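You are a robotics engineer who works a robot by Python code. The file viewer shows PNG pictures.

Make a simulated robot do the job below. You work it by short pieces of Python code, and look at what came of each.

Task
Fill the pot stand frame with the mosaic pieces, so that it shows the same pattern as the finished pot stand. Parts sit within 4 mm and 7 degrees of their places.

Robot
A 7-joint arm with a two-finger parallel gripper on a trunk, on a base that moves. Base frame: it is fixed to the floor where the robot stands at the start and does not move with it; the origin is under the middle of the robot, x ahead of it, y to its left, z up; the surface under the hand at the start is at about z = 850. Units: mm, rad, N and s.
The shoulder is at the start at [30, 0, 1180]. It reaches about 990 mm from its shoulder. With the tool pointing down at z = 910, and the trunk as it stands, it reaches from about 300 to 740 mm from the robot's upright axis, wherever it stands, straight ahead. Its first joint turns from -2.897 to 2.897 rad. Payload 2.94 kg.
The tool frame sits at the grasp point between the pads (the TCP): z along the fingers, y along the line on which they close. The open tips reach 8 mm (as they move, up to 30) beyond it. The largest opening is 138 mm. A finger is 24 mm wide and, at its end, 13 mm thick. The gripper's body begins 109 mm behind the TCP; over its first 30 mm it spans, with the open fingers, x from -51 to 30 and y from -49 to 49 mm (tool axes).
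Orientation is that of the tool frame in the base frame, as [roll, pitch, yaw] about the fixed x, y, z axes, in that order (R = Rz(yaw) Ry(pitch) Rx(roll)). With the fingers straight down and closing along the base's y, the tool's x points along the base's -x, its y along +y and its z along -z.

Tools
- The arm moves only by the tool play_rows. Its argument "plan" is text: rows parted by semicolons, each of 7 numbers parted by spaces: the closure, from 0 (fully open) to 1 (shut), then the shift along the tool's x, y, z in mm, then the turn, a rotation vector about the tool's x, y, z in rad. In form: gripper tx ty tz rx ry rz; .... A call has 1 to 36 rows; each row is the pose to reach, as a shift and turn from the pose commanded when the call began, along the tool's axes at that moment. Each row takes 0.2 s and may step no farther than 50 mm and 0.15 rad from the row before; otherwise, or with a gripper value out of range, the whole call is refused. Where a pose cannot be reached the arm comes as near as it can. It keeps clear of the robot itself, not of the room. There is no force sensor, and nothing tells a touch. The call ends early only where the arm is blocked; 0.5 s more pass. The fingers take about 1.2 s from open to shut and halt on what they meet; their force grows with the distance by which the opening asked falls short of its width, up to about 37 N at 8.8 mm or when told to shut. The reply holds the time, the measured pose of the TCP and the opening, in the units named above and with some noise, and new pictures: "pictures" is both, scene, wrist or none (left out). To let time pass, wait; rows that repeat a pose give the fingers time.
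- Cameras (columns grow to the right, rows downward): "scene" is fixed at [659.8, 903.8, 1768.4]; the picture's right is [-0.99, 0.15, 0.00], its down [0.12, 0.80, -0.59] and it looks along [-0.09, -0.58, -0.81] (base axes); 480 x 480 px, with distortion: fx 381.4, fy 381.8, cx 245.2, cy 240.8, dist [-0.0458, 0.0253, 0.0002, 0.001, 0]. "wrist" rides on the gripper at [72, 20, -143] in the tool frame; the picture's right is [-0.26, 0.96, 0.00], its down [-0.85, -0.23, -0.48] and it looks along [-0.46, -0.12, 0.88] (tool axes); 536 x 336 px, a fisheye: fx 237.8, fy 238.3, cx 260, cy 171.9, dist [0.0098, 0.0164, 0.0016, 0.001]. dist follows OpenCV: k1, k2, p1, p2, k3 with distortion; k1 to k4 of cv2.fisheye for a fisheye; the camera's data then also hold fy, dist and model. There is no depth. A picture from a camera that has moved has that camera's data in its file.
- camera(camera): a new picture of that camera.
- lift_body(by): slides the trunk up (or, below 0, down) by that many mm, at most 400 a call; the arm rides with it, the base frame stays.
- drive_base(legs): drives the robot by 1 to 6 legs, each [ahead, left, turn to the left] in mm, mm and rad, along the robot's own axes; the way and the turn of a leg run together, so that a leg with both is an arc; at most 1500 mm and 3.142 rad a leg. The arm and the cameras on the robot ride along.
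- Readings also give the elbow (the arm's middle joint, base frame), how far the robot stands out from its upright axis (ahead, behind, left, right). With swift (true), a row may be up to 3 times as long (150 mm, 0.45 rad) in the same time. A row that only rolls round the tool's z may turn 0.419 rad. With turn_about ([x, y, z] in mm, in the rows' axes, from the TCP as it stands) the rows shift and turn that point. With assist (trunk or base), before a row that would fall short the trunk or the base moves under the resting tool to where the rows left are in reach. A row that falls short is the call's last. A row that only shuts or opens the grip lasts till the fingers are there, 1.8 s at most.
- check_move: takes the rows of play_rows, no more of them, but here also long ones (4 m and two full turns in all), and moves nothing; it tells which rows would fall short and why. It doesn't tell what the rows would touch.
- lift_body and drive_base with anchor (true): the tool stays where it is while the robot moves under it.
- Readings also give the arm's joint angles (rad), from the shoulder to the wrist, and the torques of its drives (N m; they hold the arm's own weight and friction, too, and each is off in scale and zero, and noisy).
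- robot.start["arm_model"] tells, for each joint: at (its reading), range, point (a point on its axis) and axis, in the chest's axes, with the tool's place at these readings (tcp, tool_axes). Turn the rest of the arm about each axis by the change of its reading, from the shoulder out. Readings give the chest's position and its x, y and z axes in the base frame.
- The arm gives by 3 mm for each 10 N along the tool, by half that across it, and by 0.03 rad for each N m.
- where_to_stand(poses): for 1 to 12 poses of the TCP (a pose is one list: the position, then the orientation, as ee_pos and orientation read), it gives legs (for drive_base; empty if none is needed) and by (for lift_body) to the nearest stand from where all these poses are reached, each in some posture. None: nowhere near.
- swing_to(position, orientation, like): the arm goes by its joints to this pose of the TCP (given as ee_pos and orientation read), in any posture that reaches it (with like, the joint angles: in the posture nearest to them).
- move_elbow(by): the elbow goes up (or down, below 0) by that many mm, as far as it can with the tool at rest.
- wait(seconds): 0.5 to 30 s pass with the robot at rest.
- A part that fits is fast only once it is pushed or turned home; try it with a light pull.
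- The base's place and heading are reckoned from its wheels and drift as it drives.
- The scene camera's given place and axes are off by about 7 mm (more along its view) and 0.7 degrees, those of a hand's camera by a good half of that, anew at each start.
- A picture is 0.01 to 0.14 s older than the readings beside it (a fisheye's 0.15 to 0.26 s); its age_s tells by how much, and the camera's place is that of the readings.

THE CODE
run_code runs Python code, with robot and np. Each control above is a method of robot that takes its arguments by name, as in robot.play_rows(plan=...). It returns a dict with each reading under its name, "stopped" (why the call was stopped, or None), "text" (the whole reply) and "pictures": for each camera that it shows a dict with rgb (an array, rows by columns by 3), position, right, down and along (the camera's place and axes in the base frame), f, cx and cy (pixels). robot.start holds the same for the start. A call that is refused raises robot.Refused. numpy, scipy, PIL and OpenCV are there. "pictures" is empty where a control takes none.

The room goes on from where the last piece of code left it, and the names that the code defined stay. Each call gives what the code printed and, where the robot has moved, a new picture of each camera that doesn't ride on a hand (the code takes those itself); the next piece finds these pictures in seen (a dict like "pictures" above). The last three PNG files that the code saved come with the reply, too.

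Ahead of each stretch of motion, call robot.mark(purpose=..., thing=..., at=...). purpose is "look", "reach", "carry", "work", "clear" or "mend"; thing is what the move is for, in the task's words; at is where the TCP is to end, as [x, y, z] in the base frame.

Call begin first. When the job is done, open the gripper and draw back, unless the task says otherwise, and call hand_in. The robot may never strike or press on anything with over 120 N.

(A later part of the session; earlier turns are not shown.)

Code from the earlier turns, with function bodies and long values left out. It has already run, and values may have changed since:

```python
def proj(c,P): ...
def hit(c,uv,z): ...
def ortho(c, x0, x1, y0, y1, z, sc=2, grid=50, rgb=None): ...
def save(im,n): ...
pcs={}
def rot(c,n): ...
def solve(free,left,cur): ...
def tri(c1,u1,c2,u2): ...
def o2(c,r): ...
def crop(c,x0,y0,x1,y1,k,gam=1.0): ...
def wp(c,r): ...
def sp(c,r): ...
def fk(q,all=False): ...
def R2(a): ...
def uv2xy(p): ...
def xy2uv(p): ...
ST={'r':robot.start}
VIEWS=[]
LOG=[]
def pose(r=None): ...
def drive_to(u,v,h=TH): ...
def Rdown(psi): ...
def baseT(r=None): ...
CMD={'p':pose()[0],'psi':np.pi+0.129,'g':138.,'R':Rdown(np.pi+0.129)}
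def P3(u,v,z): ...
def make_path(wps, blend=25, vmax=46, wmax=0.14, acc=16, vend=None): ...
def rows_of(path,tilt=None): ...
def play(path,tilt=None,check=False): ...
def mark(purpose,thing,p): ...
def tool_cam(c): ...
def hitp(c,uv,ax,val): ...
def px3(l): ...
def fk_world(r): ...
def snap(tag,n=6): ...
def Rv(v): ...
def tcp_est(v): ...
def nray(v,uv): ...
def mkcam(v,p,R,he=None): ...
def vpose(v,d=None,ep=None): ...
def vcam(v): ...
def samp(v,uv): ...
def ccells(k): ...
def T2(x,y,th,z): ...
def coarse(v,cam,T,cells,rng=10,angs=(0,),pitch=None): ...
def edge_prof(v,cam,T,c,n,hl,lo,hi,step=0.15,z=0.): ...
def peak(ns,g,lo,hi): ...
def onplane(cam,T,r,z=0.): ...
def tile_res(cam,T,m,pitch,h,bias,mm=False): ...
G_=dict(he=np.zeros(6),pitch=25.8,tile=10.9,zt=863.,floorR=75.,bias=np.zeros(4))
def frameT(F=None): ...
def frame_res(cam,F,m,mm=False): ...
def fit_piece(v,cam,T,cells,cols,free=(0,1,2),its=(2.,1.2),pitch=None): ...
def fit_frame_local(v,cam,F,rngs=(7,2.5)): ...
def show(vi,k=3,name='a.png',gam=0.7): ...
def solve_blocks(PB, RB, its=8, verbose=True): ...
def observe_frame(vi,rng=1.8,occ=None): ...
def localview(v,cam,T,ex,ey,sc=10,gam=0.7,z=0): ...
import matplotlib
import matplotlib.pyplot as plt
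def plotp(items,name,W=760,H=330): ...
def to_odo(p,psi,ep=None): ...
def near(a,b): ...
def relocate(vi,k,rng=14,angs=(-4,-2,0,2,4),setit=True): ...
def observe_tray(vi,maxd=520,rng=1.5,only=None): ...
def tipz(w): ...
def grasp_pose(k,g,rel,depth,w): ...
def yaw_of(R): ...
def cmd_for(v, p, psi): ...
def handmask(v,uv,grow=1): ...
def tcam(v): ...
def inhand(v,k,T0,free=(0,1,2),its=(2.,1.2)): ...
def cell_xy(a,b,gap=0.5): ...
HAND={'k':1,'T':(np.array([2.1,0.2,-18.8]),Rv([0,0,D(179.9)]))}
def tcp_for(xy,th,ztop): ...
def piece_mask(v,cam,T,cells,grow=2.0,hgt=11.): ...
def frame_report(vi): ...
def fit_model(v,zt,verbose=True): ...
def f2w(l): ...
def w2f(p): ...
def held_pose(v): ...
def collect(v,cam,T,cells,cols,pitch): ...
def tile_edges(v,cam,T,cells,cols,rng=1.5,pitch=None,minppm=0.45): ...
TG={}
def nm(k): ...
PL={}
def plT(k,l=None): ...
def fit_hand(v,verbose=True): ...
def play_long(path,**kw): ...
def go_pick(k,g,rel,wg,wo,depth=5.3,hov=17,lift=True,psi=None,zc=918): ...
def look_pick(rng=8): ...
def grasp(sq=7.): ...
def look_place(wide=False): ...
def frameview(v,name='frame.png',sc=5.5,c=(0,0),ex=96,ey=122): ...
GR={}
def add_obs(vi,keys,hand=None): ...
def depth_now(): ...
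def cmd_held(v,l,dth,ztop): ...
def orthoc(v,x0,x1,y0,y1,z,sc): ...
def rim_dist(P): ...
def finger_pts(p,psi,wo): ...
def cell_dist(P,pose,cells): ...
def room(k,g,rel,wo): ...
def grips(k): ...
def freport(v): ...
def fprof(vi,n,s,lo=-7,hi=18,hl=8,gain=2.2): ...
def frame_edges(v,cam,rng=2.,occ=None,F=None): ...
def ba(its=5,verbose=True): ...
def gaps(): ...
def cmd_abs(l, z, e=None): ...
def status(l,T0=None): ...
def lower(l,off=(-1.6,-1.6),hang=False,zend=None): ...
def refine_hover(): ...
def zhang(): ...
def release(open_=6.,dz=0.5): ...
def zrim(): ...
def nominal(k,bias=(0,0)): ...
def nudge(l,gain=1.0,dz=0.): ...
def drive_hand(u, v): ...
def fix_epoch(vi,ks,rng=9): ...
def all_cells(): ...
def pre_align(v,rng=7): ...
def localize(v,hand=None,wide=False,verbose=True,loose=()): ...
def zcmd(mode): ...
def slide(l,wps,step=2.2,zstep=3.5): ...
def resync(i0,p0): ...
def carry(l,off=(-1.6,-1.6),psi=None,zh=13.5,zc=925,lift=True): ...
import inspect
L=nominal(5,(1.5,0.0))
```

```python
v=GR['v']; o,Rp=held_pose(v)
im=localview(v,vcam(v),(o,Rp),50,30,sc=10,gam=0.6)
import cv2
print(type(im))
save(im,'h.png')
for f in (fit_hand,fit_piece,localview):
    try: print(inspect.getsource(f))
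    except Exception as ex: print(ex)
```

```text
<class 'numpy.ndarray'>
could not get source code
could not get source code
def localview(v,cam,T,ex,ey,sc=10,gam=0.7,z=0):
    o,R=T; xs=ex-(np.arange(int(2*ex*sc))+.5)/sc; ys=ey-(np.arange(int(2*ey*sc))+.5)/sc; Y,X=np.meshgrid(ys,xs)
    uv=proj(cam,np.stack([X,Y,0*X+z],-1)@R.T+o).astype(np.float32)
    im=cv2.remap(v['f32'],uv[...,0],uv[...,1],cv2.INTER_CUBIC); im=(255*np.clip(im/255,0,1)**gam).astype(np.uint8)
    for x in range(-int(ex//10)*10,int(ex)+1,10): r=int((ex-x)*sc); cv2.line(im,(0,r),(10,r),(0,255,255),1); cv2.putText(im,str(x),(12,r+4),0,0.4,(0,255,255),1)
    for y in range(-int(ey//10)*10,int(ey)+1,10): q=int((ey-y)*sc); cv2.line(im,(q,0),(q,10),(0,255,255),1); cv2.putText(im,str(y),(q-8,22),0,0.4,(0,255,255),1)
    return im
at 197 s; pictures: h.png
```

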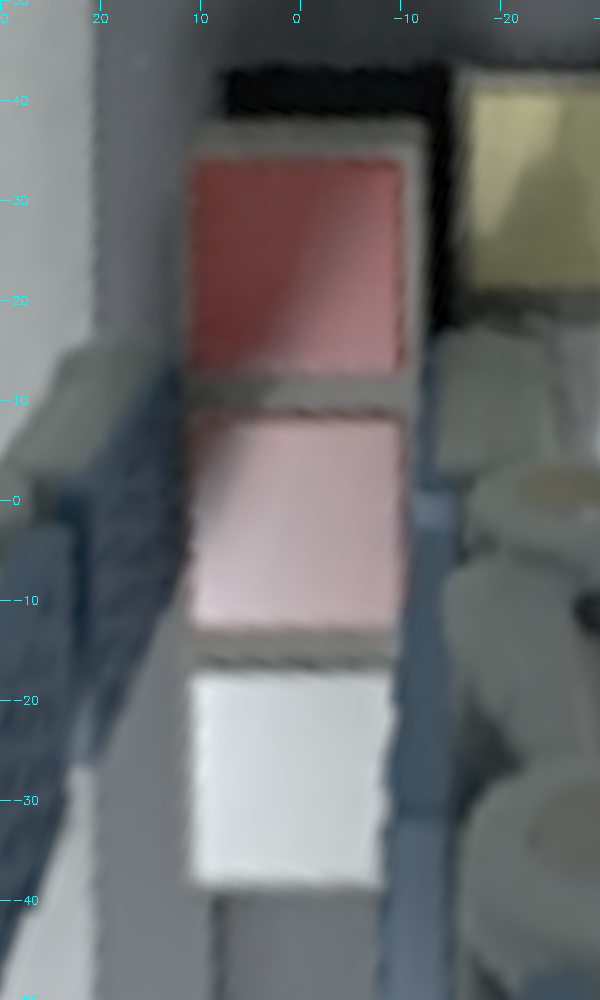

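```python
def tryfit(v,dx,dofs,dz=0,hand=None):
    hand=hand or HAND
    p,R=vpose(v)[:2]
    o,Rp=held_pose(v)
    o2=o+Rp@np.array([dx,0,0])+[0,0,dz]
    f=fit_piece(v,vcam(v),(o2,Rp),ccells(hand['k']),pcs[hand['k']]['col'],dofs,(2.5,1.5,1.5))
    if f: print(dx,dofs,'d',(Rp.T@(f['T'][0]-o)).round(2),'n',f['n'],'rms %.2f'%f['rms'],'sd',f['sd'].round(2))
    return f
for dx in (-2.3,-1.5):
    for dofs in ((0,1,2),(0,1,2,3)):
        f=tryfit(v,dx,dofs)
vg=[w for w in VIEWS if w['tag'].startswith('grip') or 'grasp' in w['tag']][-1:] 
print([w['tag'] for w in VIEWS[-8:]])
print(HAND)
print(vpose(v))
```

```text
-2.3 (0, 1, 2) d [-2.59 -0.05 -0.  ] n 12 rms 0.44 sd [0.19 0.1  0.  ]
-2.3 (0, 1, 2, 3) d [-1.91 -0.22  1.24] n 12 rms 0.44 sd [0.6  0.21 0.   1.31]
-1.5 (0, 1, 2) d [-2.59 -0.05  0.  ] n 12 rms 0.44 sd [0.19 0.1  0.  ]
-1.5 (0, 1, 2, 3) d [-2.76  0.   -0.34] n 12 rms 0.46 sd [0.66 0.19 0.   1.16]
['hover7', 'grip7', 'over7', 'set7', 'rel7', 'hover5', 'grip5', 'over5']
{'k': 5, 'T': (array([ -2.2296795 ,  -0.07693809, -18.24630503]), array([[ 0.99998375,  0.00570084,  0.        ],
       [-0.00570084,  0.99998375, -0.        ],
       [-0.        ,  0.        ,  1.        ]])), 'z0': np.float64(-18.201441428869657), 'y0': np.float64(0.2), 'yaw0': 0, 'w': 24.6}
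(array([577.9480016 , 471.17096883, 903.70939072]), array([[-0.1042266 ,  0.99454073,  0.00505564],
       [ 0.99455239,  0.10421728,  0.00207335],
       [ 0.00153514,  0.00524419, -0.99998507]]))
at 197 s; pictures: none, as the robot has not moved
```

```python
def prof_hand(v,hz,y0=-6,y1=6):
    p,R=vpose(v)[:2]; Rh=R@np.diag([1,-1,-1])   # hand frame, z up
    xs=np.arange(-50,50,0.1); ys=np.arange(y0,y1+.1,1.0); X,Y=np.meshgrid(xs,ys)
    P=np.stack([X,Y,0*X+hz],-1)@Rh.T+p
    uv=proj(vcam(v),P).astype(np.float32)
    im=cv2.remap(v['f32'],uv[...,0],uv[...,1],cv2.INTER_CUBIC).mean(0)
    return xs,im
import matplotlib
matplotlib.use('Agg')
import matplotlib.pyplot as plt
fig,ax=plt.subplots(4,1,figsize=(14,11))
for a,(tag,hz) in zip(ax,(('grip7',-20.84),('over7',-20.69),('grip5',-18.24),('over5',-18.24))):
    w=[w for w in VIEWS if w['tag']==tag][-1]; xs,im=prof_hand(w,hz)
    for c,cc in zip(range(3),'rgb'): a.plot(xs,im[:,c],cc)
    a.set_title(tag); a.set_xticks(range(-50,51,5)); a.grid()
plt.tight_layout(); plt.savefig('prof.png')
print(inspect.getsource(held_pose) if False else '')
```

```text
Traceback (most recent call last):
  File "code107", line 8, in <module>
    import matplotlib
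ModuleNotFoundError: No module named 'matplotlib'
at 197 s; pictures: none, as the robot has not moved
```

```python
from scipy.ndimage import gaussian_filter1d
from scipy.signal import find_peaks
ims=[]
for tag,hz in (('grip7',-20.84),('over7',-20.69),('set7',-20.7),('grip5',-18.24),('over5',-18.24)):
    w=[w for w in VIEWS if w['tag']==tag][-1]; xs,im=prof_hand(w,hz)
    g=np.abs(gaussian_filter1d(im.mean(1),4,order=1)); pk,_=find_peaks(g,height=0.5,distance=12)
    print(tag,[(round(float(xs[i]),1),round(float(g[i]),1)) for i in pk])
    p,R=vpose(w)[:2]; Rh=R@np.diag([1,-1,-1])
    ims.append(localview(w,vcam(w),(p+Rh@[0,0,hz],Rh),50,18,sc=9,gam=0.6))
save(np.hstack(ims),'h.png')
```

```text
grip7 [(-36.7, 1.9), (-15.2, 1.2), (-10.8, 1.0), (8.6, 0.8), (10.1, 1.6), (14.4, 4.3), (33.7, 0.7), (35.4, 5.3), (37.2, 2.9), (39.1, 1.2)]
over7 [(-43.0, 0.5), (-37.8, 0.7), (-15.5, 0.8), (-13.8, 0.7), (-10.5, 0.9), (10.1, 1.2), (14.5, 3.6), (33.8, 0.6), (35.5, 4.4), (37.4, 1.4), (39.2, 3.8), (42.1, 1.6)]
set7 [(-37.8, 0.6), (-15.5, 0.9), (-13.8, 0.7), (-10.6, 1.0), (10.1, 1.2), (14.5, 3.6), (33.9, 0.6), (35.5, 4.5), (37.3, 1.6), (39.2, 3.7), (42.2, 1.7)]
grip5 [(-40.2, 1.7), (-19.4, 2.2), (-15.0, 0.7), (5.9, 1.3), (10.2, 1.7), (31.9, 2.2), (33.5, 3.5), (35.5, 1.4)]
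over5 [(-40.5, 5.5), (-19.7, 6.5), (-17.8, 1.3), (-14.8, 4.0), (5.4, 4.1), (7.1, 1.1), (10.5, 1.0), (12.4, 0.5), (32.0, 0.7), (33.6, 0.6), (35.6, 2.0), (41.2, 0.9)]
at 197 s; pictures: h.png
```

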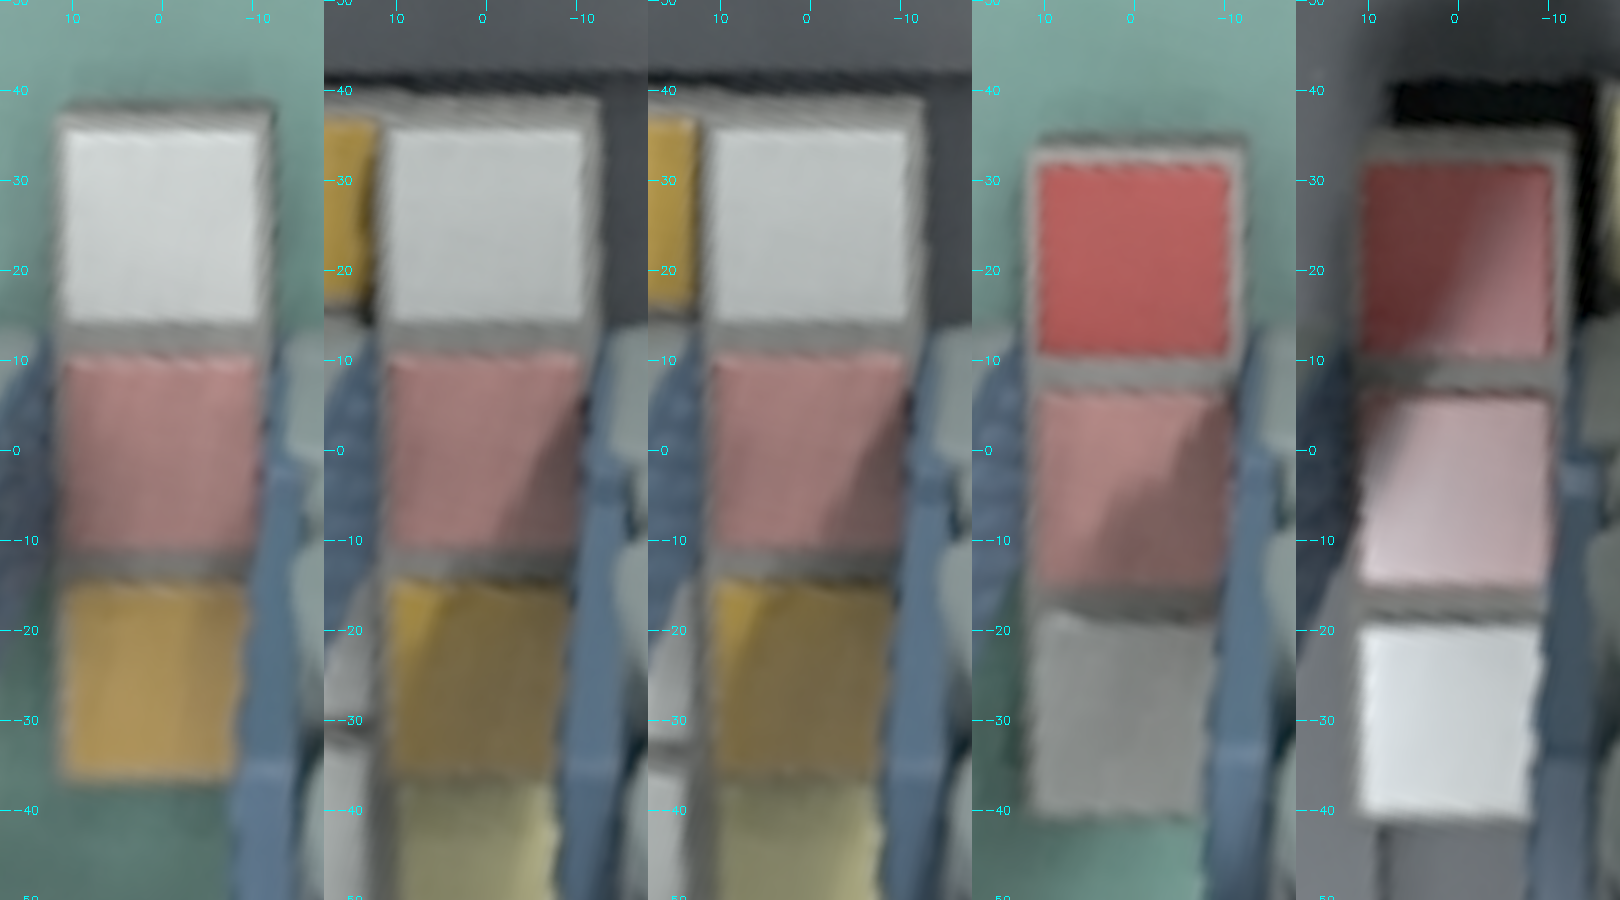

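```python
HAND['T']=(np.array([-4.2,0.0,-18.24]),HAND['T'][1].copy())
e=status(L); print(HAND['T'])
v=GR['v']; o,Rp=held_pose(v); save(localview(v,vcam(v),(o,Rp),50,30,sc=10,gam=0.6),'h.png')
gaps()
```

```text
frame n [20, 17, 13, 7] rms 0.27 d [-0.04 -1.22 -0.49] [ 0.3  0.1 -1.8] pieces {1: 24, 6: 24, 13: 24, 2: 16, 10: 16, 15: 12, 14: 18, 12: 13}
  p2 moved [0.26 0.31] 0.12 deg n 16 rms 0.51
held err [-2.45 -4.12  6.49 -0.06] z 13.0 slip [-0.66 -0.06 -0.04] lag [-0.83 -0.79 -1.48] w 24.8
(array([ -4.8593349 ,  -0.05658802, -18.27808635]), array([[ 0.99998818,  0.0048614 ,  0.        ],
       [-0.0048614 ,  0.99998818, -0.        ],
       [-0.        ,  0.        ,  1.        ]]))
gaps {(1, 'left'): [0.6, 0.6, 0.6], (1, 'far'): [0.5], (6, 1, 'b'): [0.1, 0.1, 0.1], (6, 'far'): [0.5], (13, 'far'): [0.4, 0.5], (13, 6, 'b'): [0.2, 0.2], (3, 2, 'b'): [0.1], (3, 'far'): [0.7, 0.5], (3, 13, 'b'): [0.4], (2, 13, 'a'): [0.6], (2, 13, 'b'): [0.7], (2, 3, 'a'): [1.0], (4, 3, 'b'): [1.3, 1.2], (4, 'far'): [0.3, 0.4], (4, 'right'): [2.6], (10, 13, 'a'): [0.8], (10, 6, 'b'): [0.4], (10, 2, 'a'): [0.8], (15, 6, 'a'): [0.4], (15, 14, 'b'): [0.6], (15, 10, 'a'): [-0.2], (14, 1, 'a'): [-0.1], (14, 'left'): [0.3, 0.5], (14, 15, 'a'): [-0.1], (12, 2, 'a'): [-0.7], (12, 10, 'b'): [0.3], (12, 10, 'a'): [-0.2], (12, 15, 'b'): [0.1], (17, 4, 'a'): [1.2], (17, 3, 'a'): [0.6], (17, 12, 'b'): [0.6], (11, 17, 'b'): [1.0], (11, 'right'): [2.7, 2.3], (11, 4, 'a'): [0.7], (11, 4, 'b'): [1.1], (7, 17, 'a'): [-0.0, -0.1], (7, 12, 'b'): [0.9], (7, 11, 'a'): [0.4], (7, 'right'): [2.6]}
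bias {1: [0.5, 0.4, 0.0], 6: [0.5, 1.1, -0.0], 13: [0.5, 1.6, 0.1], 3: [0.4, 2.1, -0.4], 2: [0.4, 1.6, -1.0], 4: [0.6, 1.5, -0.2], 10: [0.5, 1.4, 0.2], 15: [1.1, 1.0, 1.2], 14: [1.5, 0.7, 0.5], 12: [1.6, 1.7, 0.3], 17: [0.3, 1.9, -0.4], 11: [0.6, 1.4, -0.9], 7: [1.1, 1.5, -0.2]}
at 197 s; pictures: h.png
```

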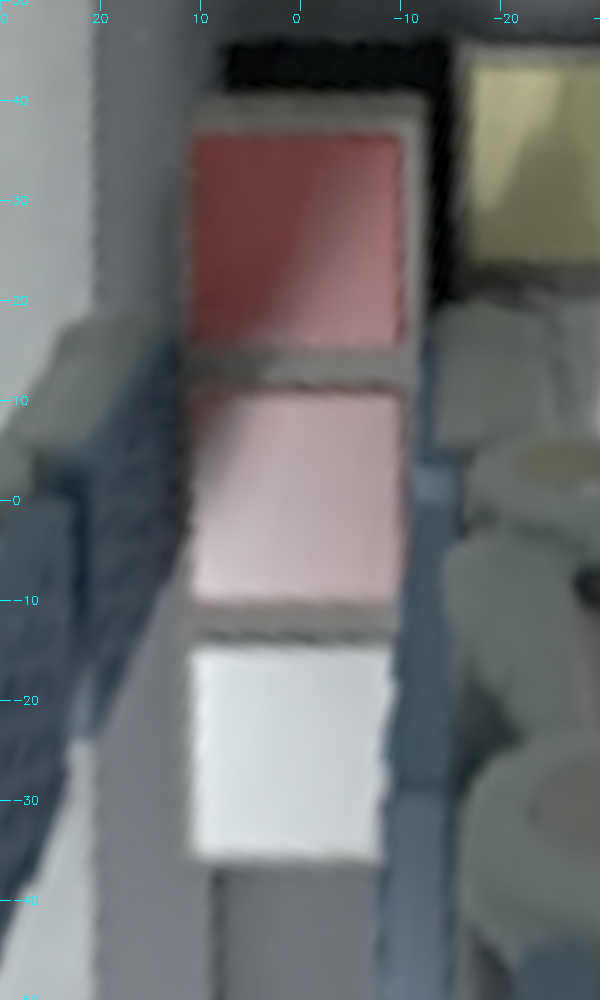

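```python
L=nominal(5,(0.9,-0.8)); e=slide(L,[(-1.2,-1.6,'hang'),(0,0,'hang')]); frameview(GR['v'],c=(-50,60),ex=45,ey=60,sc=9)
```

```text
t 197.7 rows 3 uvz [638.2 392.8 898.7] err [ 0.5 -0.4 -1.3] rot [ 1. -3. -1.] w 24.8 q [-0.87  1.18 -0.44  0.89  0.45  1.14  2.09] 
frame n [20, 16, 12, 4] rms 0.32 d [-0.54 -0.9  -0.58] [-0.9  0.9 -0.1] pieces {1: 24, 6: 24, 13: 24, 2: 16, 10: 14, 15: 11, 14: 12, 12: 13}
  p2 moved [0.25 0.41] 0.06 deg n 16 rms 0.43
held err [ 0.07 -0.91 -0.76  0.27] z 8.0 slip [-0.1   0.11 -0.07] lag [-0.55 -1.55 -1.19] w 24.8
tq [1.08, -23.44, -3.02, -7.39, 0.08, 0.28, -0.06]
at 198 s; pictures: scene, frame.png
```

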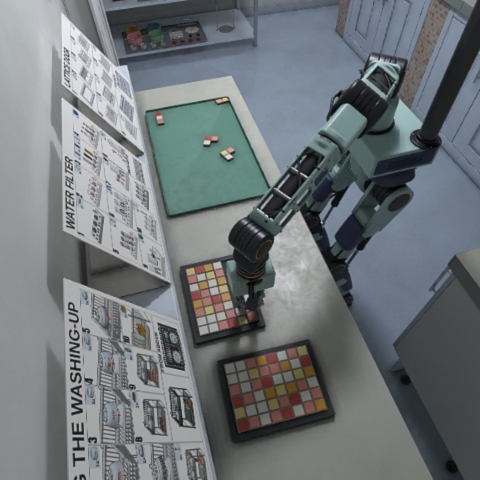

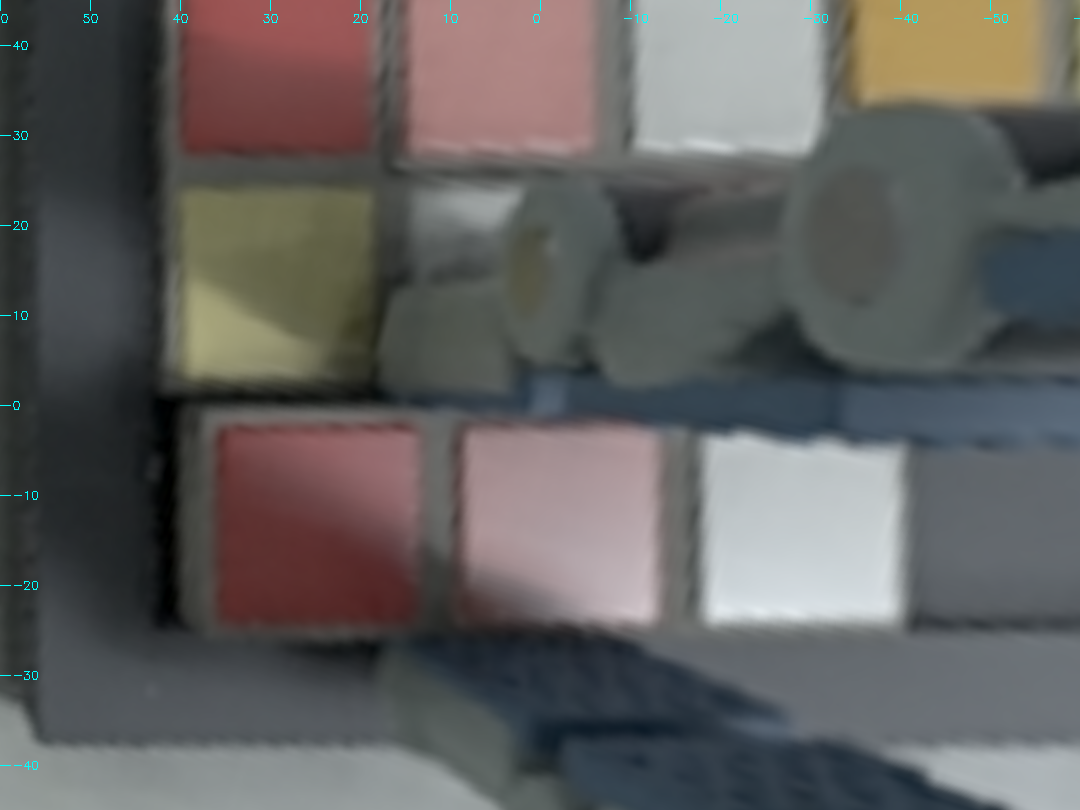

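```python
L=nominal(5,(0.95,-1.0)); e=nudge(L,1.0,0.0); frameview(GR['v'],c=(-50,60),ex=45,ey=60,sc=9)
```

```text
nudge [-0.07  0.7   0.  ] 0.00
t 198.2 rows 2 uvz [638.3 392.3 898.6] err [ 0.6 -1.5 -1.4] rot [ 1. -3. -1.] w 24.8 q [-0.87  1.18 -0.44  0.89  0.45  1.14  2.09] 
frame n [20, 13, 12, 6] rms 0.25 d [ 0.56  0.36 -0.  ] [-1.3  0.7  0.1] pieces {1: 24, 6: 24, 13: 24, 2: 16, 10: 16, 15: 9, 14: 12, 12: 11}
held err [ 1.35  0.42 -0.32  0.3 ] z 8.4 slip [-0.03 -0.   -0.04] lag [ 0.7  -0.98 -0.71] w 24.8
tq [0.07, -23.85, -2.8, -7.32, 0.11, 0.28, -0.09]
at 198 s; pictures: scene, frame.png
```

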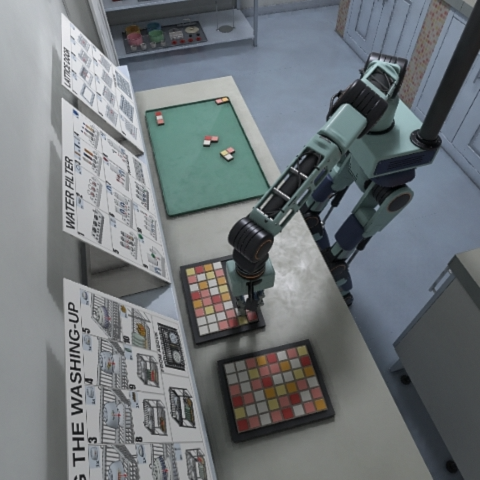

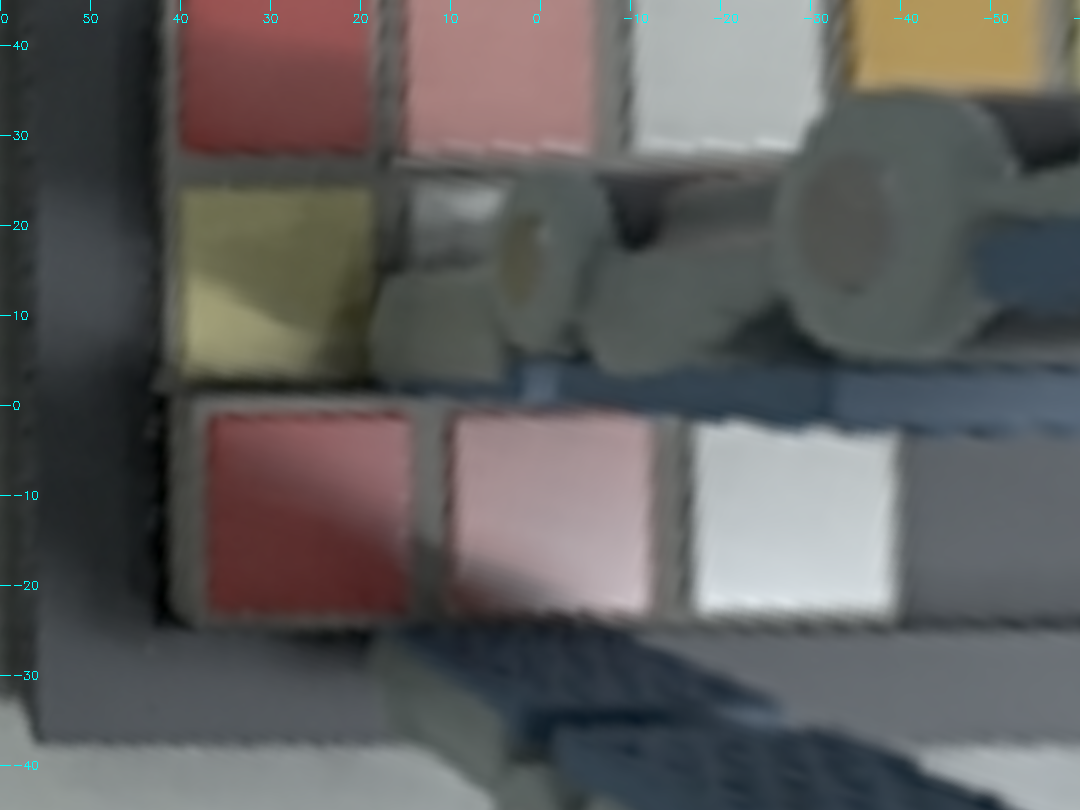

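```python
e=status(L); e=status(L); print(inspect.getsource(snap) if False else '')
print([ (l['cmd']['p'].round(2).tolist(), l['r'].get('ee_pos'), l['r'].get('chest')) for l in LOG[-3:]])
print(LOG[-1]['r'].keys())
```

```text
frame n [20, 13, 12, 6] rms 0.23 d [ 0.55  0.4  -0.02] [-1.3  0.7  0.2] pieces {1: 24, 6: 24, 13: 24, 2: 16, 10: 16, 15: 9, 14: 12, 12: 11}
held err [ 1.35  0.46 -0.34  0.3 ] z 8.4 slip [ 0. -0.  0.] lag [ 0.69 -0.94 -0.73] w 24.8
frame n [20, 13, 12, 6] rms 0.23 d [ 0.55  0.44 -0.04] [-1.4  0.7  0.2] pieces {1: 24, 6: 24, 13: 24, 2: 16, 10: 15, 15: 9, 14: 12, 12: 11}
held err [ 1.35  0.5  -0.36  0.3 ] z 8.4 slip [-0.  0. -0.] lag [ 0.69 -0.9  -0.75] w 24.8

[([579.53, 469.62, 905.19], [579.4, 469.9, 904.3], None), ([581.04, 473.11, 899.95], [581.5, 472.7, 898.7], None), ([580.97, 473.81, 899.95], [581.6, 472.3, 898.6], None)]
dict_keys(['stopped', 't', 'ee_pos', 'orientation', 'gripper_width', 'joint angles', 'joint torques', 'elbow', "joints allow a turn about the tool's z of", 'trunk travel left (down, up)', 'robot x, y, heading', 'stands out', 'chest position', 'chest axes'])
at 198 s; pictures: none, as the robot has not moved
```

```python
L=nominal(5,(0.9,-1.0)); e=nudge(L,1.0,0.0); frameview(GR['v'],c=(-50,60),ex=45,ey=60,sc=9)
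```

```text
nudge [-1.32 -0.64  0.  ] 0.00
t 198.7 rows 2 uvz [636.2 392.3 899.6] err [-0.1 -1.2 -0.4] rot [ 2. -5. -1.] w 24.8 q [-0.87  1.18 -0.44  0.9   0.45  1.14  2.09] 
frame n [20, 13, 12, 6] rms 0.18 d [ 2.4   0.42 -0.38] [-1.3  1.   0.4] pieces {1: 24, 6: 24, 13: 24, 2: 16, 10: 15, 15: 9, 14: 12, 12: 12}
held err [ 0.99  0.46 -0.5   0.27] z 8.2 slip [-0.01  0.01  0.01] lag [ 1.62 -0.32 -0.9 ] w 24.8
tq [0.11, -23.56, -3.07, -7.45, 0.09, 0.25, -0.09]
at 199 s; pictures: scene, frame.png
```

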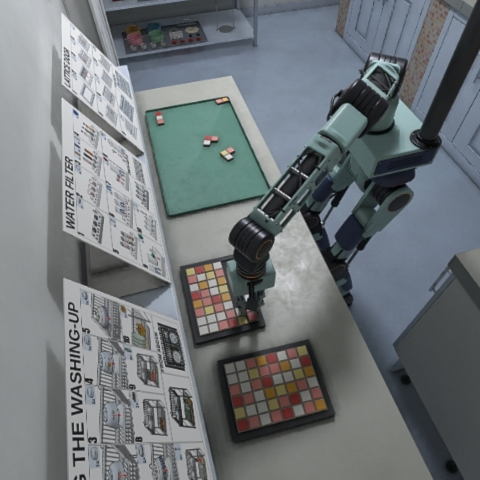

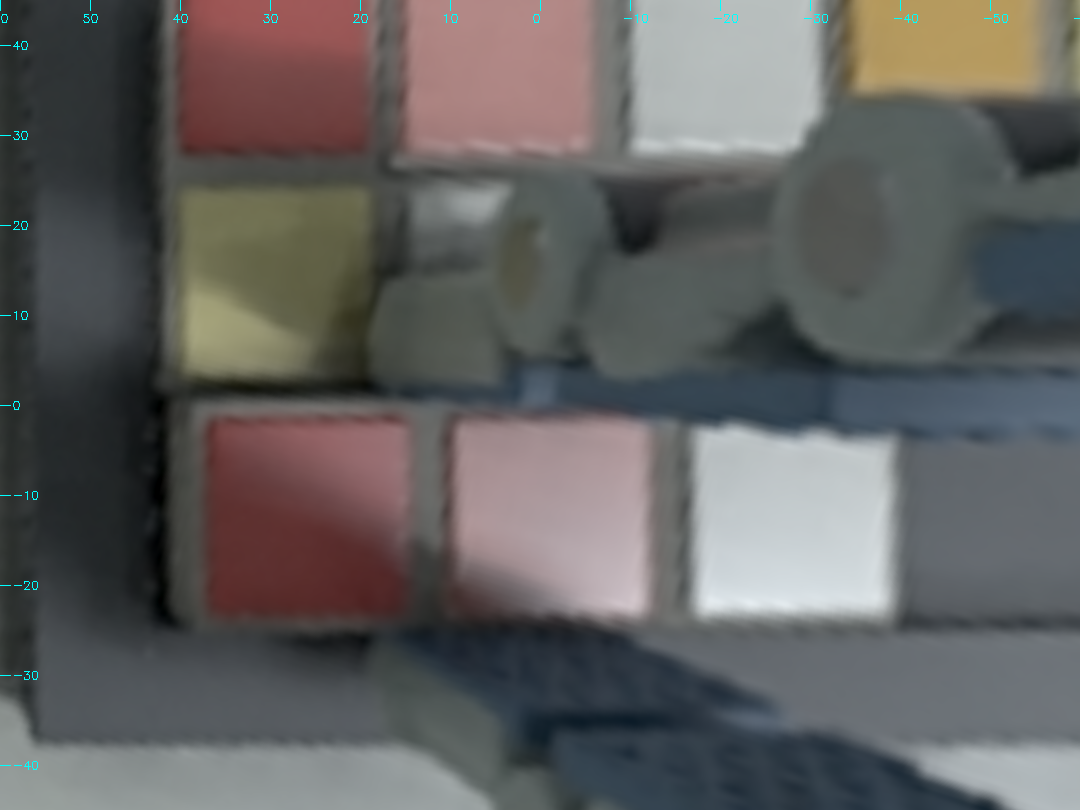

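```python
print(GR['v']['age_s'])
r=robot.wait(seconds=0.5); ST['r']=r; print(r['t'],xy2uv(np.array(r['ee_pos'][:2])),r['ee_pos'][2])
e=status(L); print(GR['v']['age_s']); frameview(GR['v'],c=(-50,60),ex=45,ey=60,sc=9)
```

```text
0.218
199.2 [636.262857   392.40813804] 899.6
frame n [20, 13, 12, 5] rms 0.15 d [ 0.85  0.76 -0.22] [-1.2  0.5  0.1] pieces {1: 24, 6: 24, 13: 24, 2: 16, 10: 14, 15: 11, 14: 14, 12: 13}
held err [-0.48  1.02 -0.33  0.25] z 8.4 slip [ 0.01 -0.02  0.01] lag [ 0.09  0.08 -0.74] w 24.8
0.196
at 199 s; pictures: scene, frame.png
```

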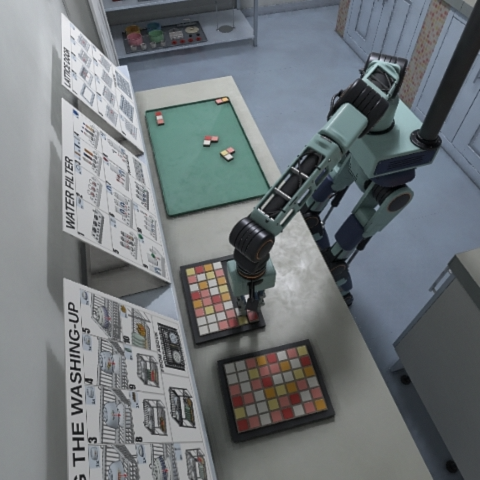

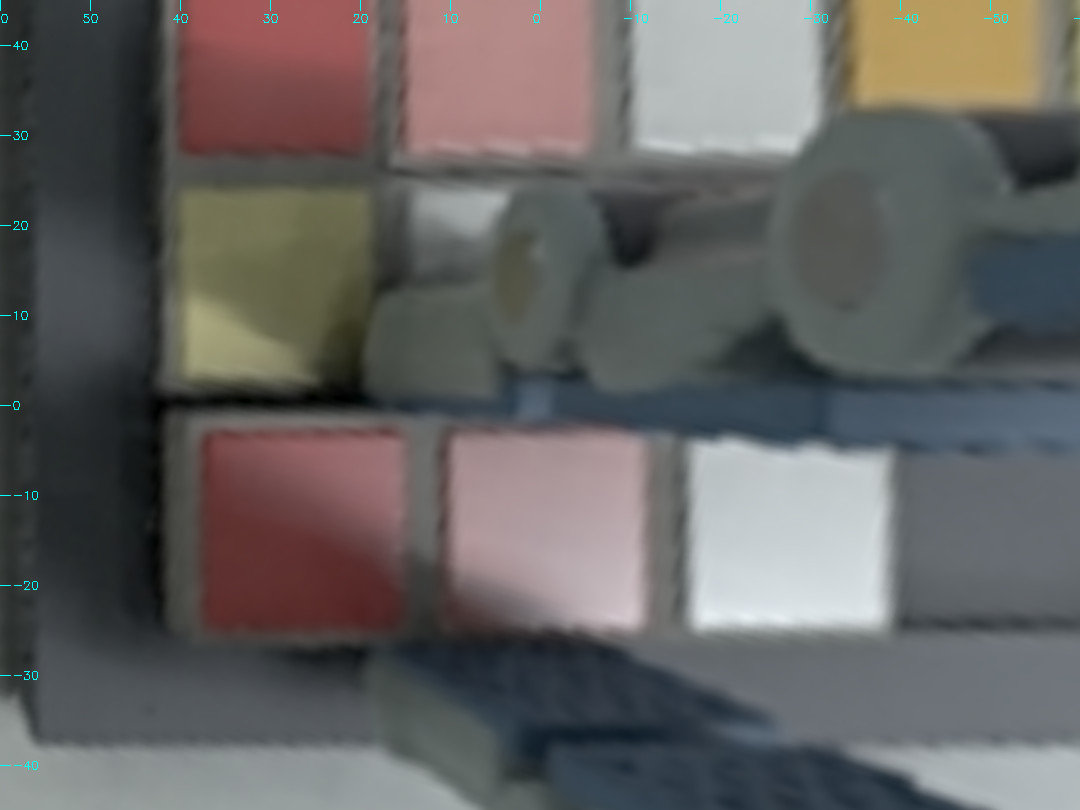

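```python
_snap0=snap
SET={'t':ST['r']['t']}
def snap(tag,n=6):
    if ST['r']['t']>SET['t']+0.01:
        r=robot.wait(seconds=0.5); ST['r']=r; SET['t']=r['t']
    return _snap0(tag,n)
L=nominal(5,(0.8,-1.1)); e=nudge(L,1.0,0.0); frameview(GR['v'],c=(-50,60),ex=45,ey=60,sc=9)
```

```text
nudge [ 0.51 -1.08  0.  ] 0.00
t 199.7 rows 2 uvz [636.9 392.4 899. ] err [ 0.   0.1 -1. ] rot [ 1. -3. -1.] w 24.8 q [-0.87  1.18 -0.44  0.9   0.45  1.14  2.08] 
frame n [20, 14, 12, 3] rms 0.17 d [ 0.34 -0.24  0.02] [-1.4  0.5  1.8] pieces {1: 24, 6: 24, 13: 24, 2: 16, 10: 13, 15: 11, 14: 12, 12: 13}
held err [ 0.41 -0.04 -0.55  0.28] z 8.2 slip [0.01 0.01 0.01] lag [ 0.49  0.06 -0.97] w 24.8
tq [0.5, -23.76, -3.09, -7.11, 0.15, 0.24, -0.1]
at 200 s; pictures: scene, frame.png
```

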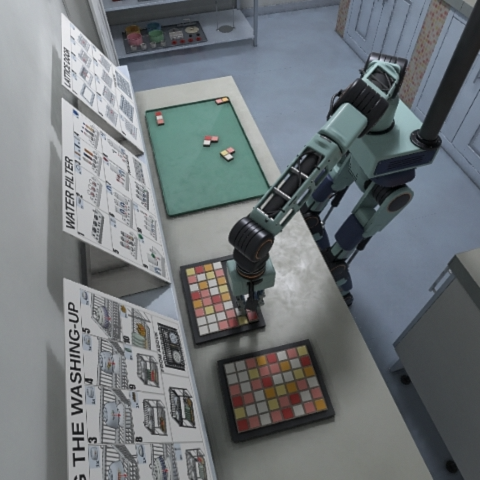

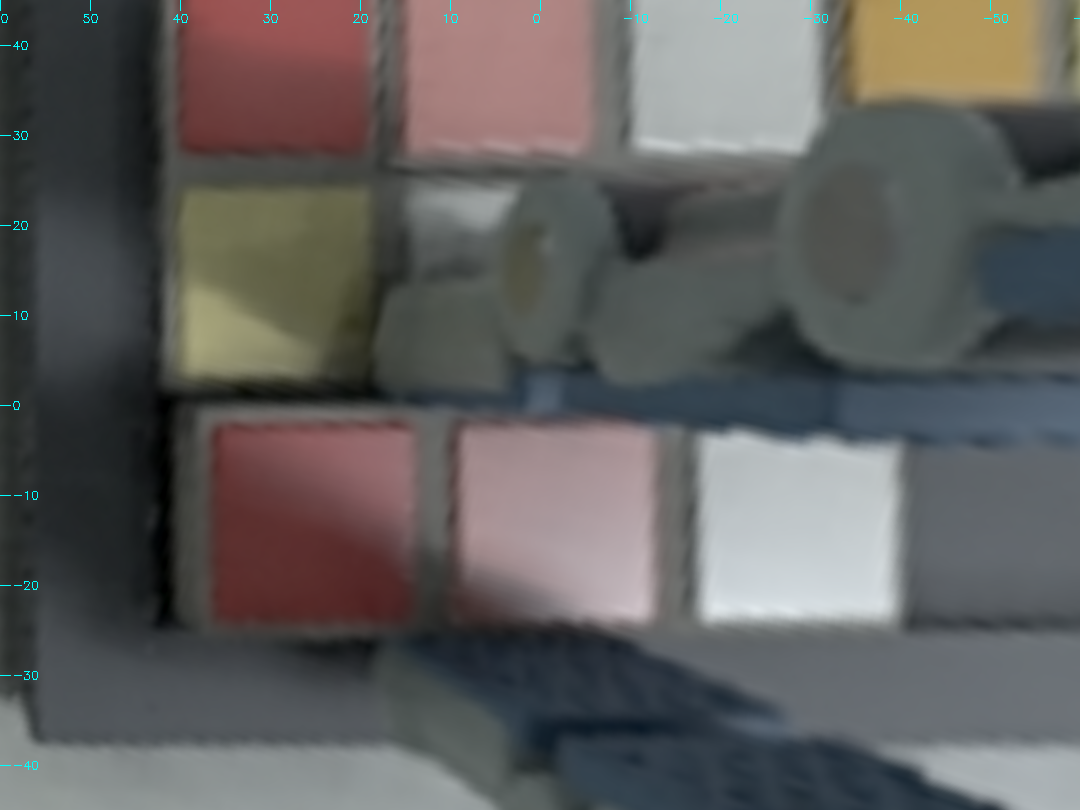

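```python
v=release(open_=8,dz=0.0)
```

```text
t 201.2 rows 2 uvz [636.8 392.6 899.1] err [-0.1  0.3 -0.9] rot [ 1. -3. -1.] w 33.0 q [-0.87  1.18 -0.44  0.9   0.45  1.14  2.09] 
frame n [20, 14, 13, 5] rms 0.15 d [ 0.38 -0.19  0.04] [-1.2  0.6  1.8] pieces {1: 24, 6: 24, 13: 24, 2: 16, 10: 13, 15: 8, 14: 14, 12: 7, 5: 21}
  p5 moved [0.66 0.7 ] 0.41 deg n 21 rms 0.38
placed 5 [-61.13  62.56] vs held [0.66 0.7 ] 0.41 deg n 21 rms 0.38
  height by size -0.8 +- 0.7
gaps {(1, 'left'): [0.2, 0.2, 0.2], (1, 'far'): [0.5], (6, 1, 'b'): [0.1, 0.1, 0.1], (6, 'far'): [0.5], (13, 'far'): [0.6, 0.5], (13, 6, 'b'): [0.2, 0.1], (3, 2, 'b'): [0.9], (3, 'far'): [0.7, 0.5], (3, 13, 'b'): [0.8], (2, 13, 'a'): [0.1], (2, 13, 'b'): [0.5], (2, 3, 'a'): [0.5], (4, 3, 'b'): [1.3, 1.2], (4, 'far'): [0.3, 0.4], (4, 'right'): [2.6], (10, 13, 'a'): [0.7], (10, 6, 'b'): [0.2], (10, 2, 'a'): [1.1], (15, 6, 'a'): [0.3], (15, 14, 'b'): [0.8], (15, 10, 'a'): [-0.1], (14, 1, 'a'): [-0.1], (14, 'left'): [-0.3, 0.1], (14, 15, 'a'): [-0.1], (12, 2, 'a'): [-0.1], (12, 10, 'b'): [0.4], (12, 10, 'a'): [0.0], (12, 15, 'b'): [-0.1], (17, 4, 'a'): [1.2], (17, 3, 'a'): [0.6], (17, 12, 'b'): [1.2], (11, 17, 'b'): [1.0], (11, 'right'): [2.7, 2.3], (11, 4, 'a'): [0.7], (11, 4, 'b'): [1.1], (7, 17, 'a'): [-0.0, -0.1], (7, 12, 'b'): [1.4], (7, 11, 'a'): [0.4], (7, 'right'): [2.6], (5, 'near'): [3.1, 2.8, 2.5], (5, 14, 'a'): [0.6, 0.5], (5, 'left'): [1.5]}
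bias {1: [0.5, 0.8, 0.0], 6: [0.5, 1.5, 0.0], 13: [0.5, 2.1, -0.2], 3: [0.4, 2.1, -0.4], 2: [0.9, 2.3, -0.6], 4: [0.6, 1.5, -0.2], 10: [0.6, 2.0, 0.2], 15: [1.2, 1.3, 1.0], 14: [1.5, 1.1, 0.9], 12: [1.5, 2.2, 0.5], 17: [0.3, 1.9, -0.4], 11: [0.6, 1.4, -0.9], 7: [1.1, 1.5, -0.2], 5: [1.9, -0.4, 0.7]}
at 202 s; pictures: scene, frame.png
```

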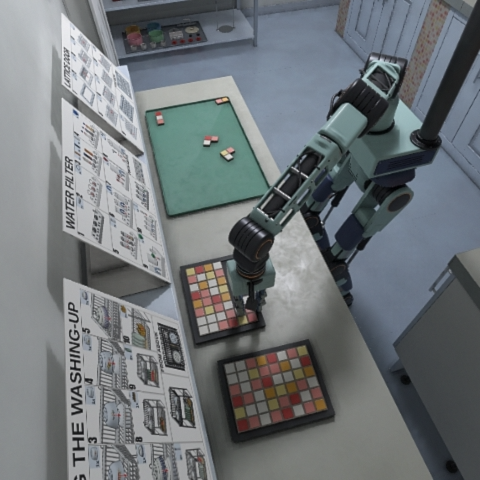

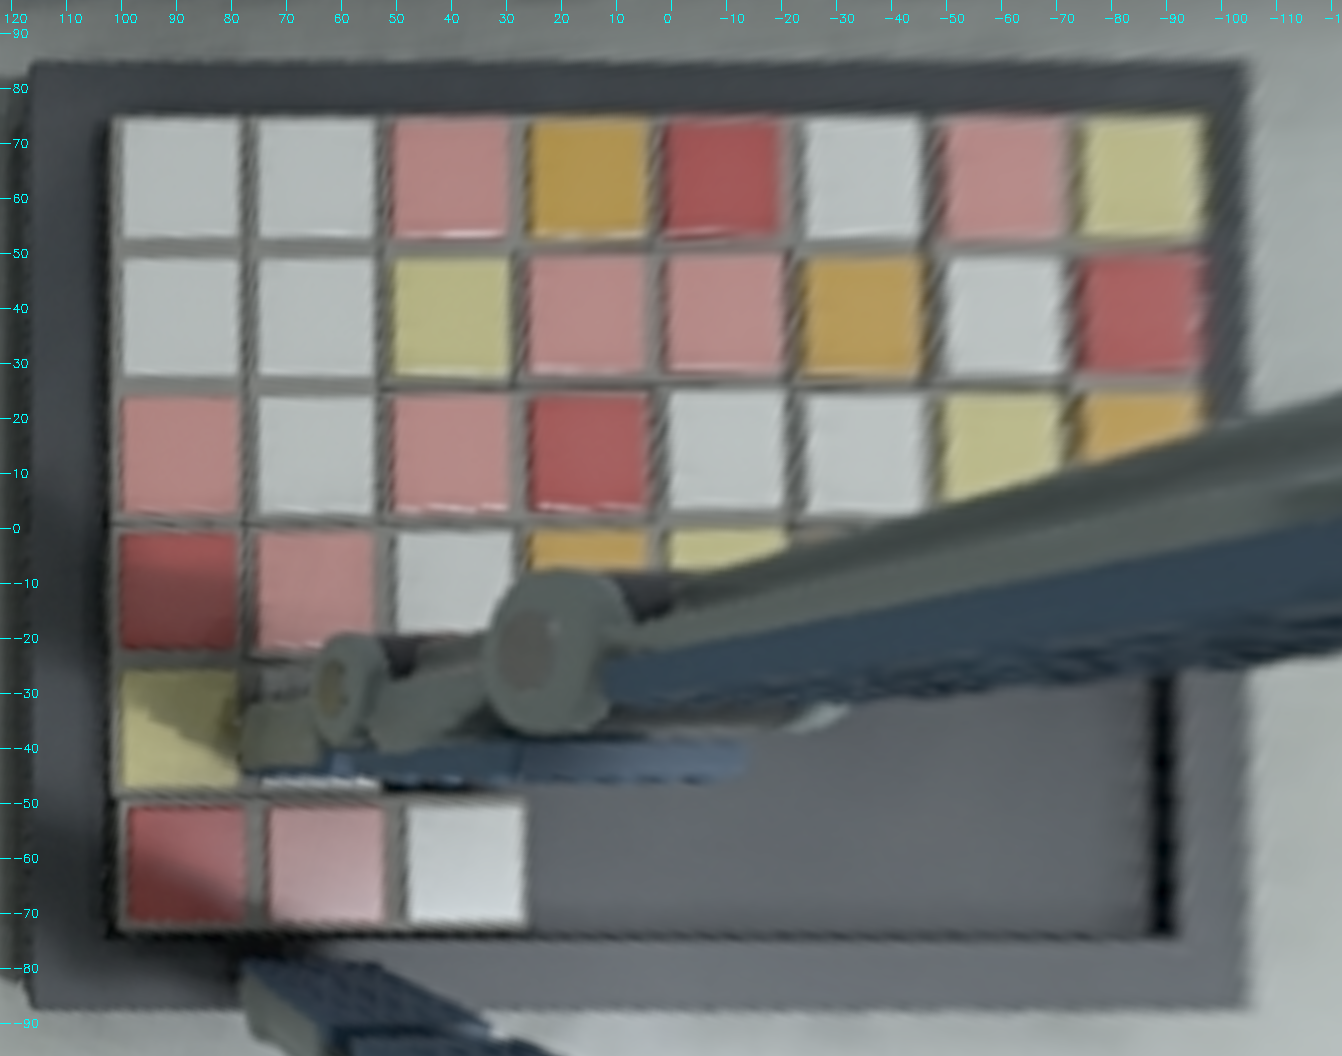

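```python
v=GR['v']; p,R=vpose(v)[:2]; f0=w2f(p); print('tcp in frame',f0.round(1),'tip above tiles %.1f'%(p[2]-tipz(33)-2.6-G_['zf']))
Rf=R2(G_['F'][2])
def hand_to(v,a,b,tip,w):
    p=vpose(v)[0]; d=f2w(np.array([a,b]))-p[:2]
    po=to_odo(np.r_[p[:2]+d,0],0)[0]-to_odo(np.r_[p[:2],0],0)[0]
    return np.r_[v['cmd']['p'][:2]+po[:2], v['cmd']['p'][2]+(G_['zf']+tip+tipz(w)+2.6-p[2])]
face=PL[5][0]+np.sin(PL[5][2]-TG[5]['th'])*30+12.24; print('far face of 5 at',face)
a0=f0[0]; a1=face-2.1-16.5
P1=hand_to(v,a0,46,2.0,33); P2=hand_to(v,a0,32,1.5,33); P3=hand_to(v,a0,31,-3.4,33); P4=hand_to(v,(a0+a1)/2,31,-3.5,33); P5=hand_to(v,a1,31,-3.5,33)
print(a0,a1,np.array([P1,P2,P3,P4,P5]).round(1),CMD['p'].round(1))
mark('work','mosaic piece (red-pink-white bar), toward the rim',P5)
play([np.r_[P,CMD['psi'],CMD['g']] for P in (P1,P2,P3,P4,P5)])
v=snap('push5',8); PL[5][0]-=1.0; localize(v,loose=(5,)); GR['v']=v; print(w2f(vpose(v)[0]),ST['r']['joint torques']); gaps(); frameview(v)
```

```text
tcp in frame [-61.8  66.8] tip above tiles 0.2
far face of 5 at -48.529817024913704
-61.814020511498335 -67.1298170249137 [[582.2 451.4 901.7]
 [583.6 437.4 901.2]
 [583.7 436.4 896.3]
 [581.1 436.2 896.2]
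 [578.4 435.9 896.2]] [580.2 472.1 900. ]
t 203.2 rows 5 uvz [630.4 357.3 895.6] err [-0.   0.6 -0.6] rot [ 2. -5. -1.] w 33.0 q [-0.88  1.1  -0.46  1.09  0.48  1.05  2.  ] 
frame n [20, 6, 15, 9] rms 0.19 d [ 0.71  0.3  -0.45] [-1.7  0.2  0.9] pieces {1: 24, 6: 24, 13: 24, 3: 24, 2: 16, 10: 13, 15: 15, 14: 24, 12: 16, 17: 13, 5: 22}
  p3 moved [0.06 0.35] 0.07 deg n 24 rms 0.59
  p14 moved [-0.35 -0.29] -0.07 deg n 24 rms 0.29
  p17 moved [0.33 0.24] 0.14 deg n 13 rms 0.13
  p5 moved [-0.35 -0.05] -1.55 deg n 22 rms 0.21
[-66.79049936  32.10636238] [0.61, -22.69, -3.82, -6.93, 0.16, 0.22, -0.1]
gaps {(1, 'left'): [0.3, 0.3, 0.4], (1, 'far'): [0.5], (6, 1, 'b'): [0.3, 0.2, 0.1], (6, 'far'): [0.5], (13, 'far'): [0.5, 0.4], (13, 6, 'b'): [0.1, 0.0], (3, 2, 'b'): [0.9], (3, 'far'): [0.7, 0.5], (3, 13, 'b'): [0.6], (2, 13, 'a'): [0.2], (2, 13, 'b'): [0.3], (2, 3, 'a'): [0.5], (4, 3, 'b'): [1.3, 1.2], (4, 'far'): [0.3, 0.4], (4, 'right'): [2.6], (10, 13, 'a'): [0.8], (10, 6, 'b'): [0.0], (10, 2, 'a'): [1.1], (15, 6, 'a'): [0.0], (15, 14, 'b'): [0.5], (15, 10, 'a'): [-0.3], (14, 1, 'a'): [0.3], (14, 'left'): [0.0, 0.4], (14, 15, 'a'): [0.6], (12, 2, 'a'): [-0.1], (12, 10, 'b'): [0.6], (12, 10, 'a'): [-0.0], (12, 15, 'b'): [0.2], (17, 4, 'a'): [0.8], (17, 3, 'a'): [0.3], (17, 12, 'b'): [0.7], (11, 17, 'b'): [1.3], (11, 'right'): [2.7, 2.3], (11, 4, 'a'): [0.7], (11, 4, 'b'): [1.1], (7, 17, 'a'): [0.3, 0.3], (7, 12, 'b'): [1.2], (7, 11, 'a'): [0.4], (7, 'right'): [2.6], (5, 'near'): [1.1, 1.5, 1.9], (5, 14, 'a'): [1.6, 0.9], (5, 'left'): [1.6]}
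bias {1: [0.5, 0.7, -0.1], 6: [0.5, 1.2, 0.0], 13: [0.5, 1.9, -0.2], 3: [0.4, 2.1, -0.4], 2: [0.9, 2.3, -0.6], 4: [0.6, 1.5, -0.2], 10: [0.6, 2.0, 0.2], 15: [1.4, 1.3, 0.5], 14: [1.2, 0.8, 0.9], 12: [1.5, 2.0, 0.5], 17: [0.7, 2.1, -0.3], 11: [0.6, 1.4, -0.9], 7: [1.1, 1.5, -0.2], 5: [0.5, -0.5, -0.9]}
at 204 s; pictures: scene, frame.png
```

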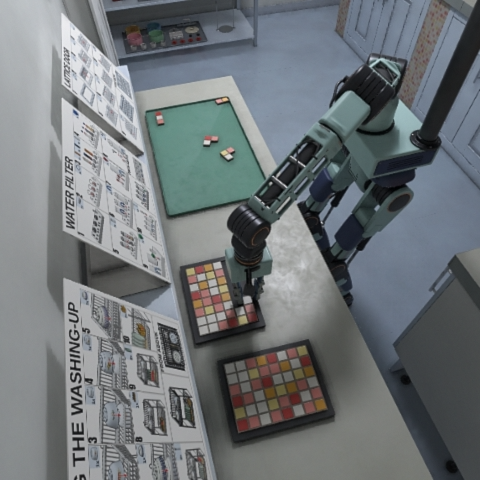

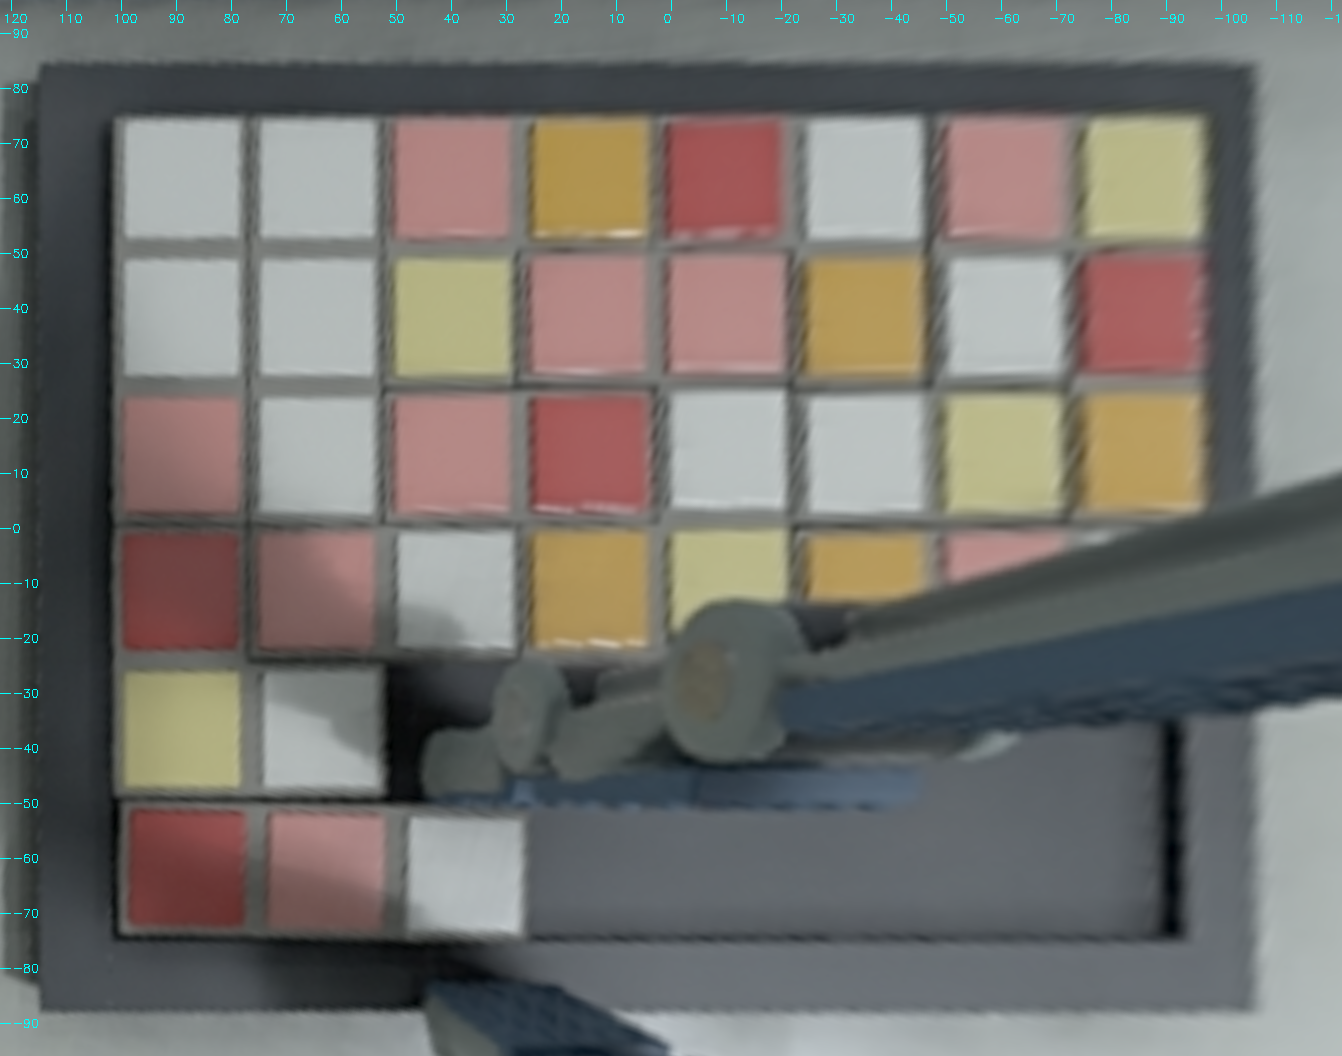

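```python
print(np.degrees(grasp_pose(8,(7.0,-4.2),np.pi,3.6,49.6)[1]), room(8,(7.0,-4.2),np.pi,58))
go_pick(8,(7.0,-4.2),np.pi,49.6,58,depth=3.6)
```

```text
117.66467611375727 rim 39.4 other 56.3(9) self 4.1
t 207.4 rows 17 uvz [ 527.5 -212.1  905.1] err [-0.4 -0.4  0.4] rot [ 2. -4.  0.] w 57.5 q [ 0.13  0.64 -0.35  1.97  0.38  0.6   0.48] 
piece 8 score 39 n 24 rms 0.19 shift [-0.4 -0.1 -0.1]
at 208 s; pictures: scene, pick.png
```

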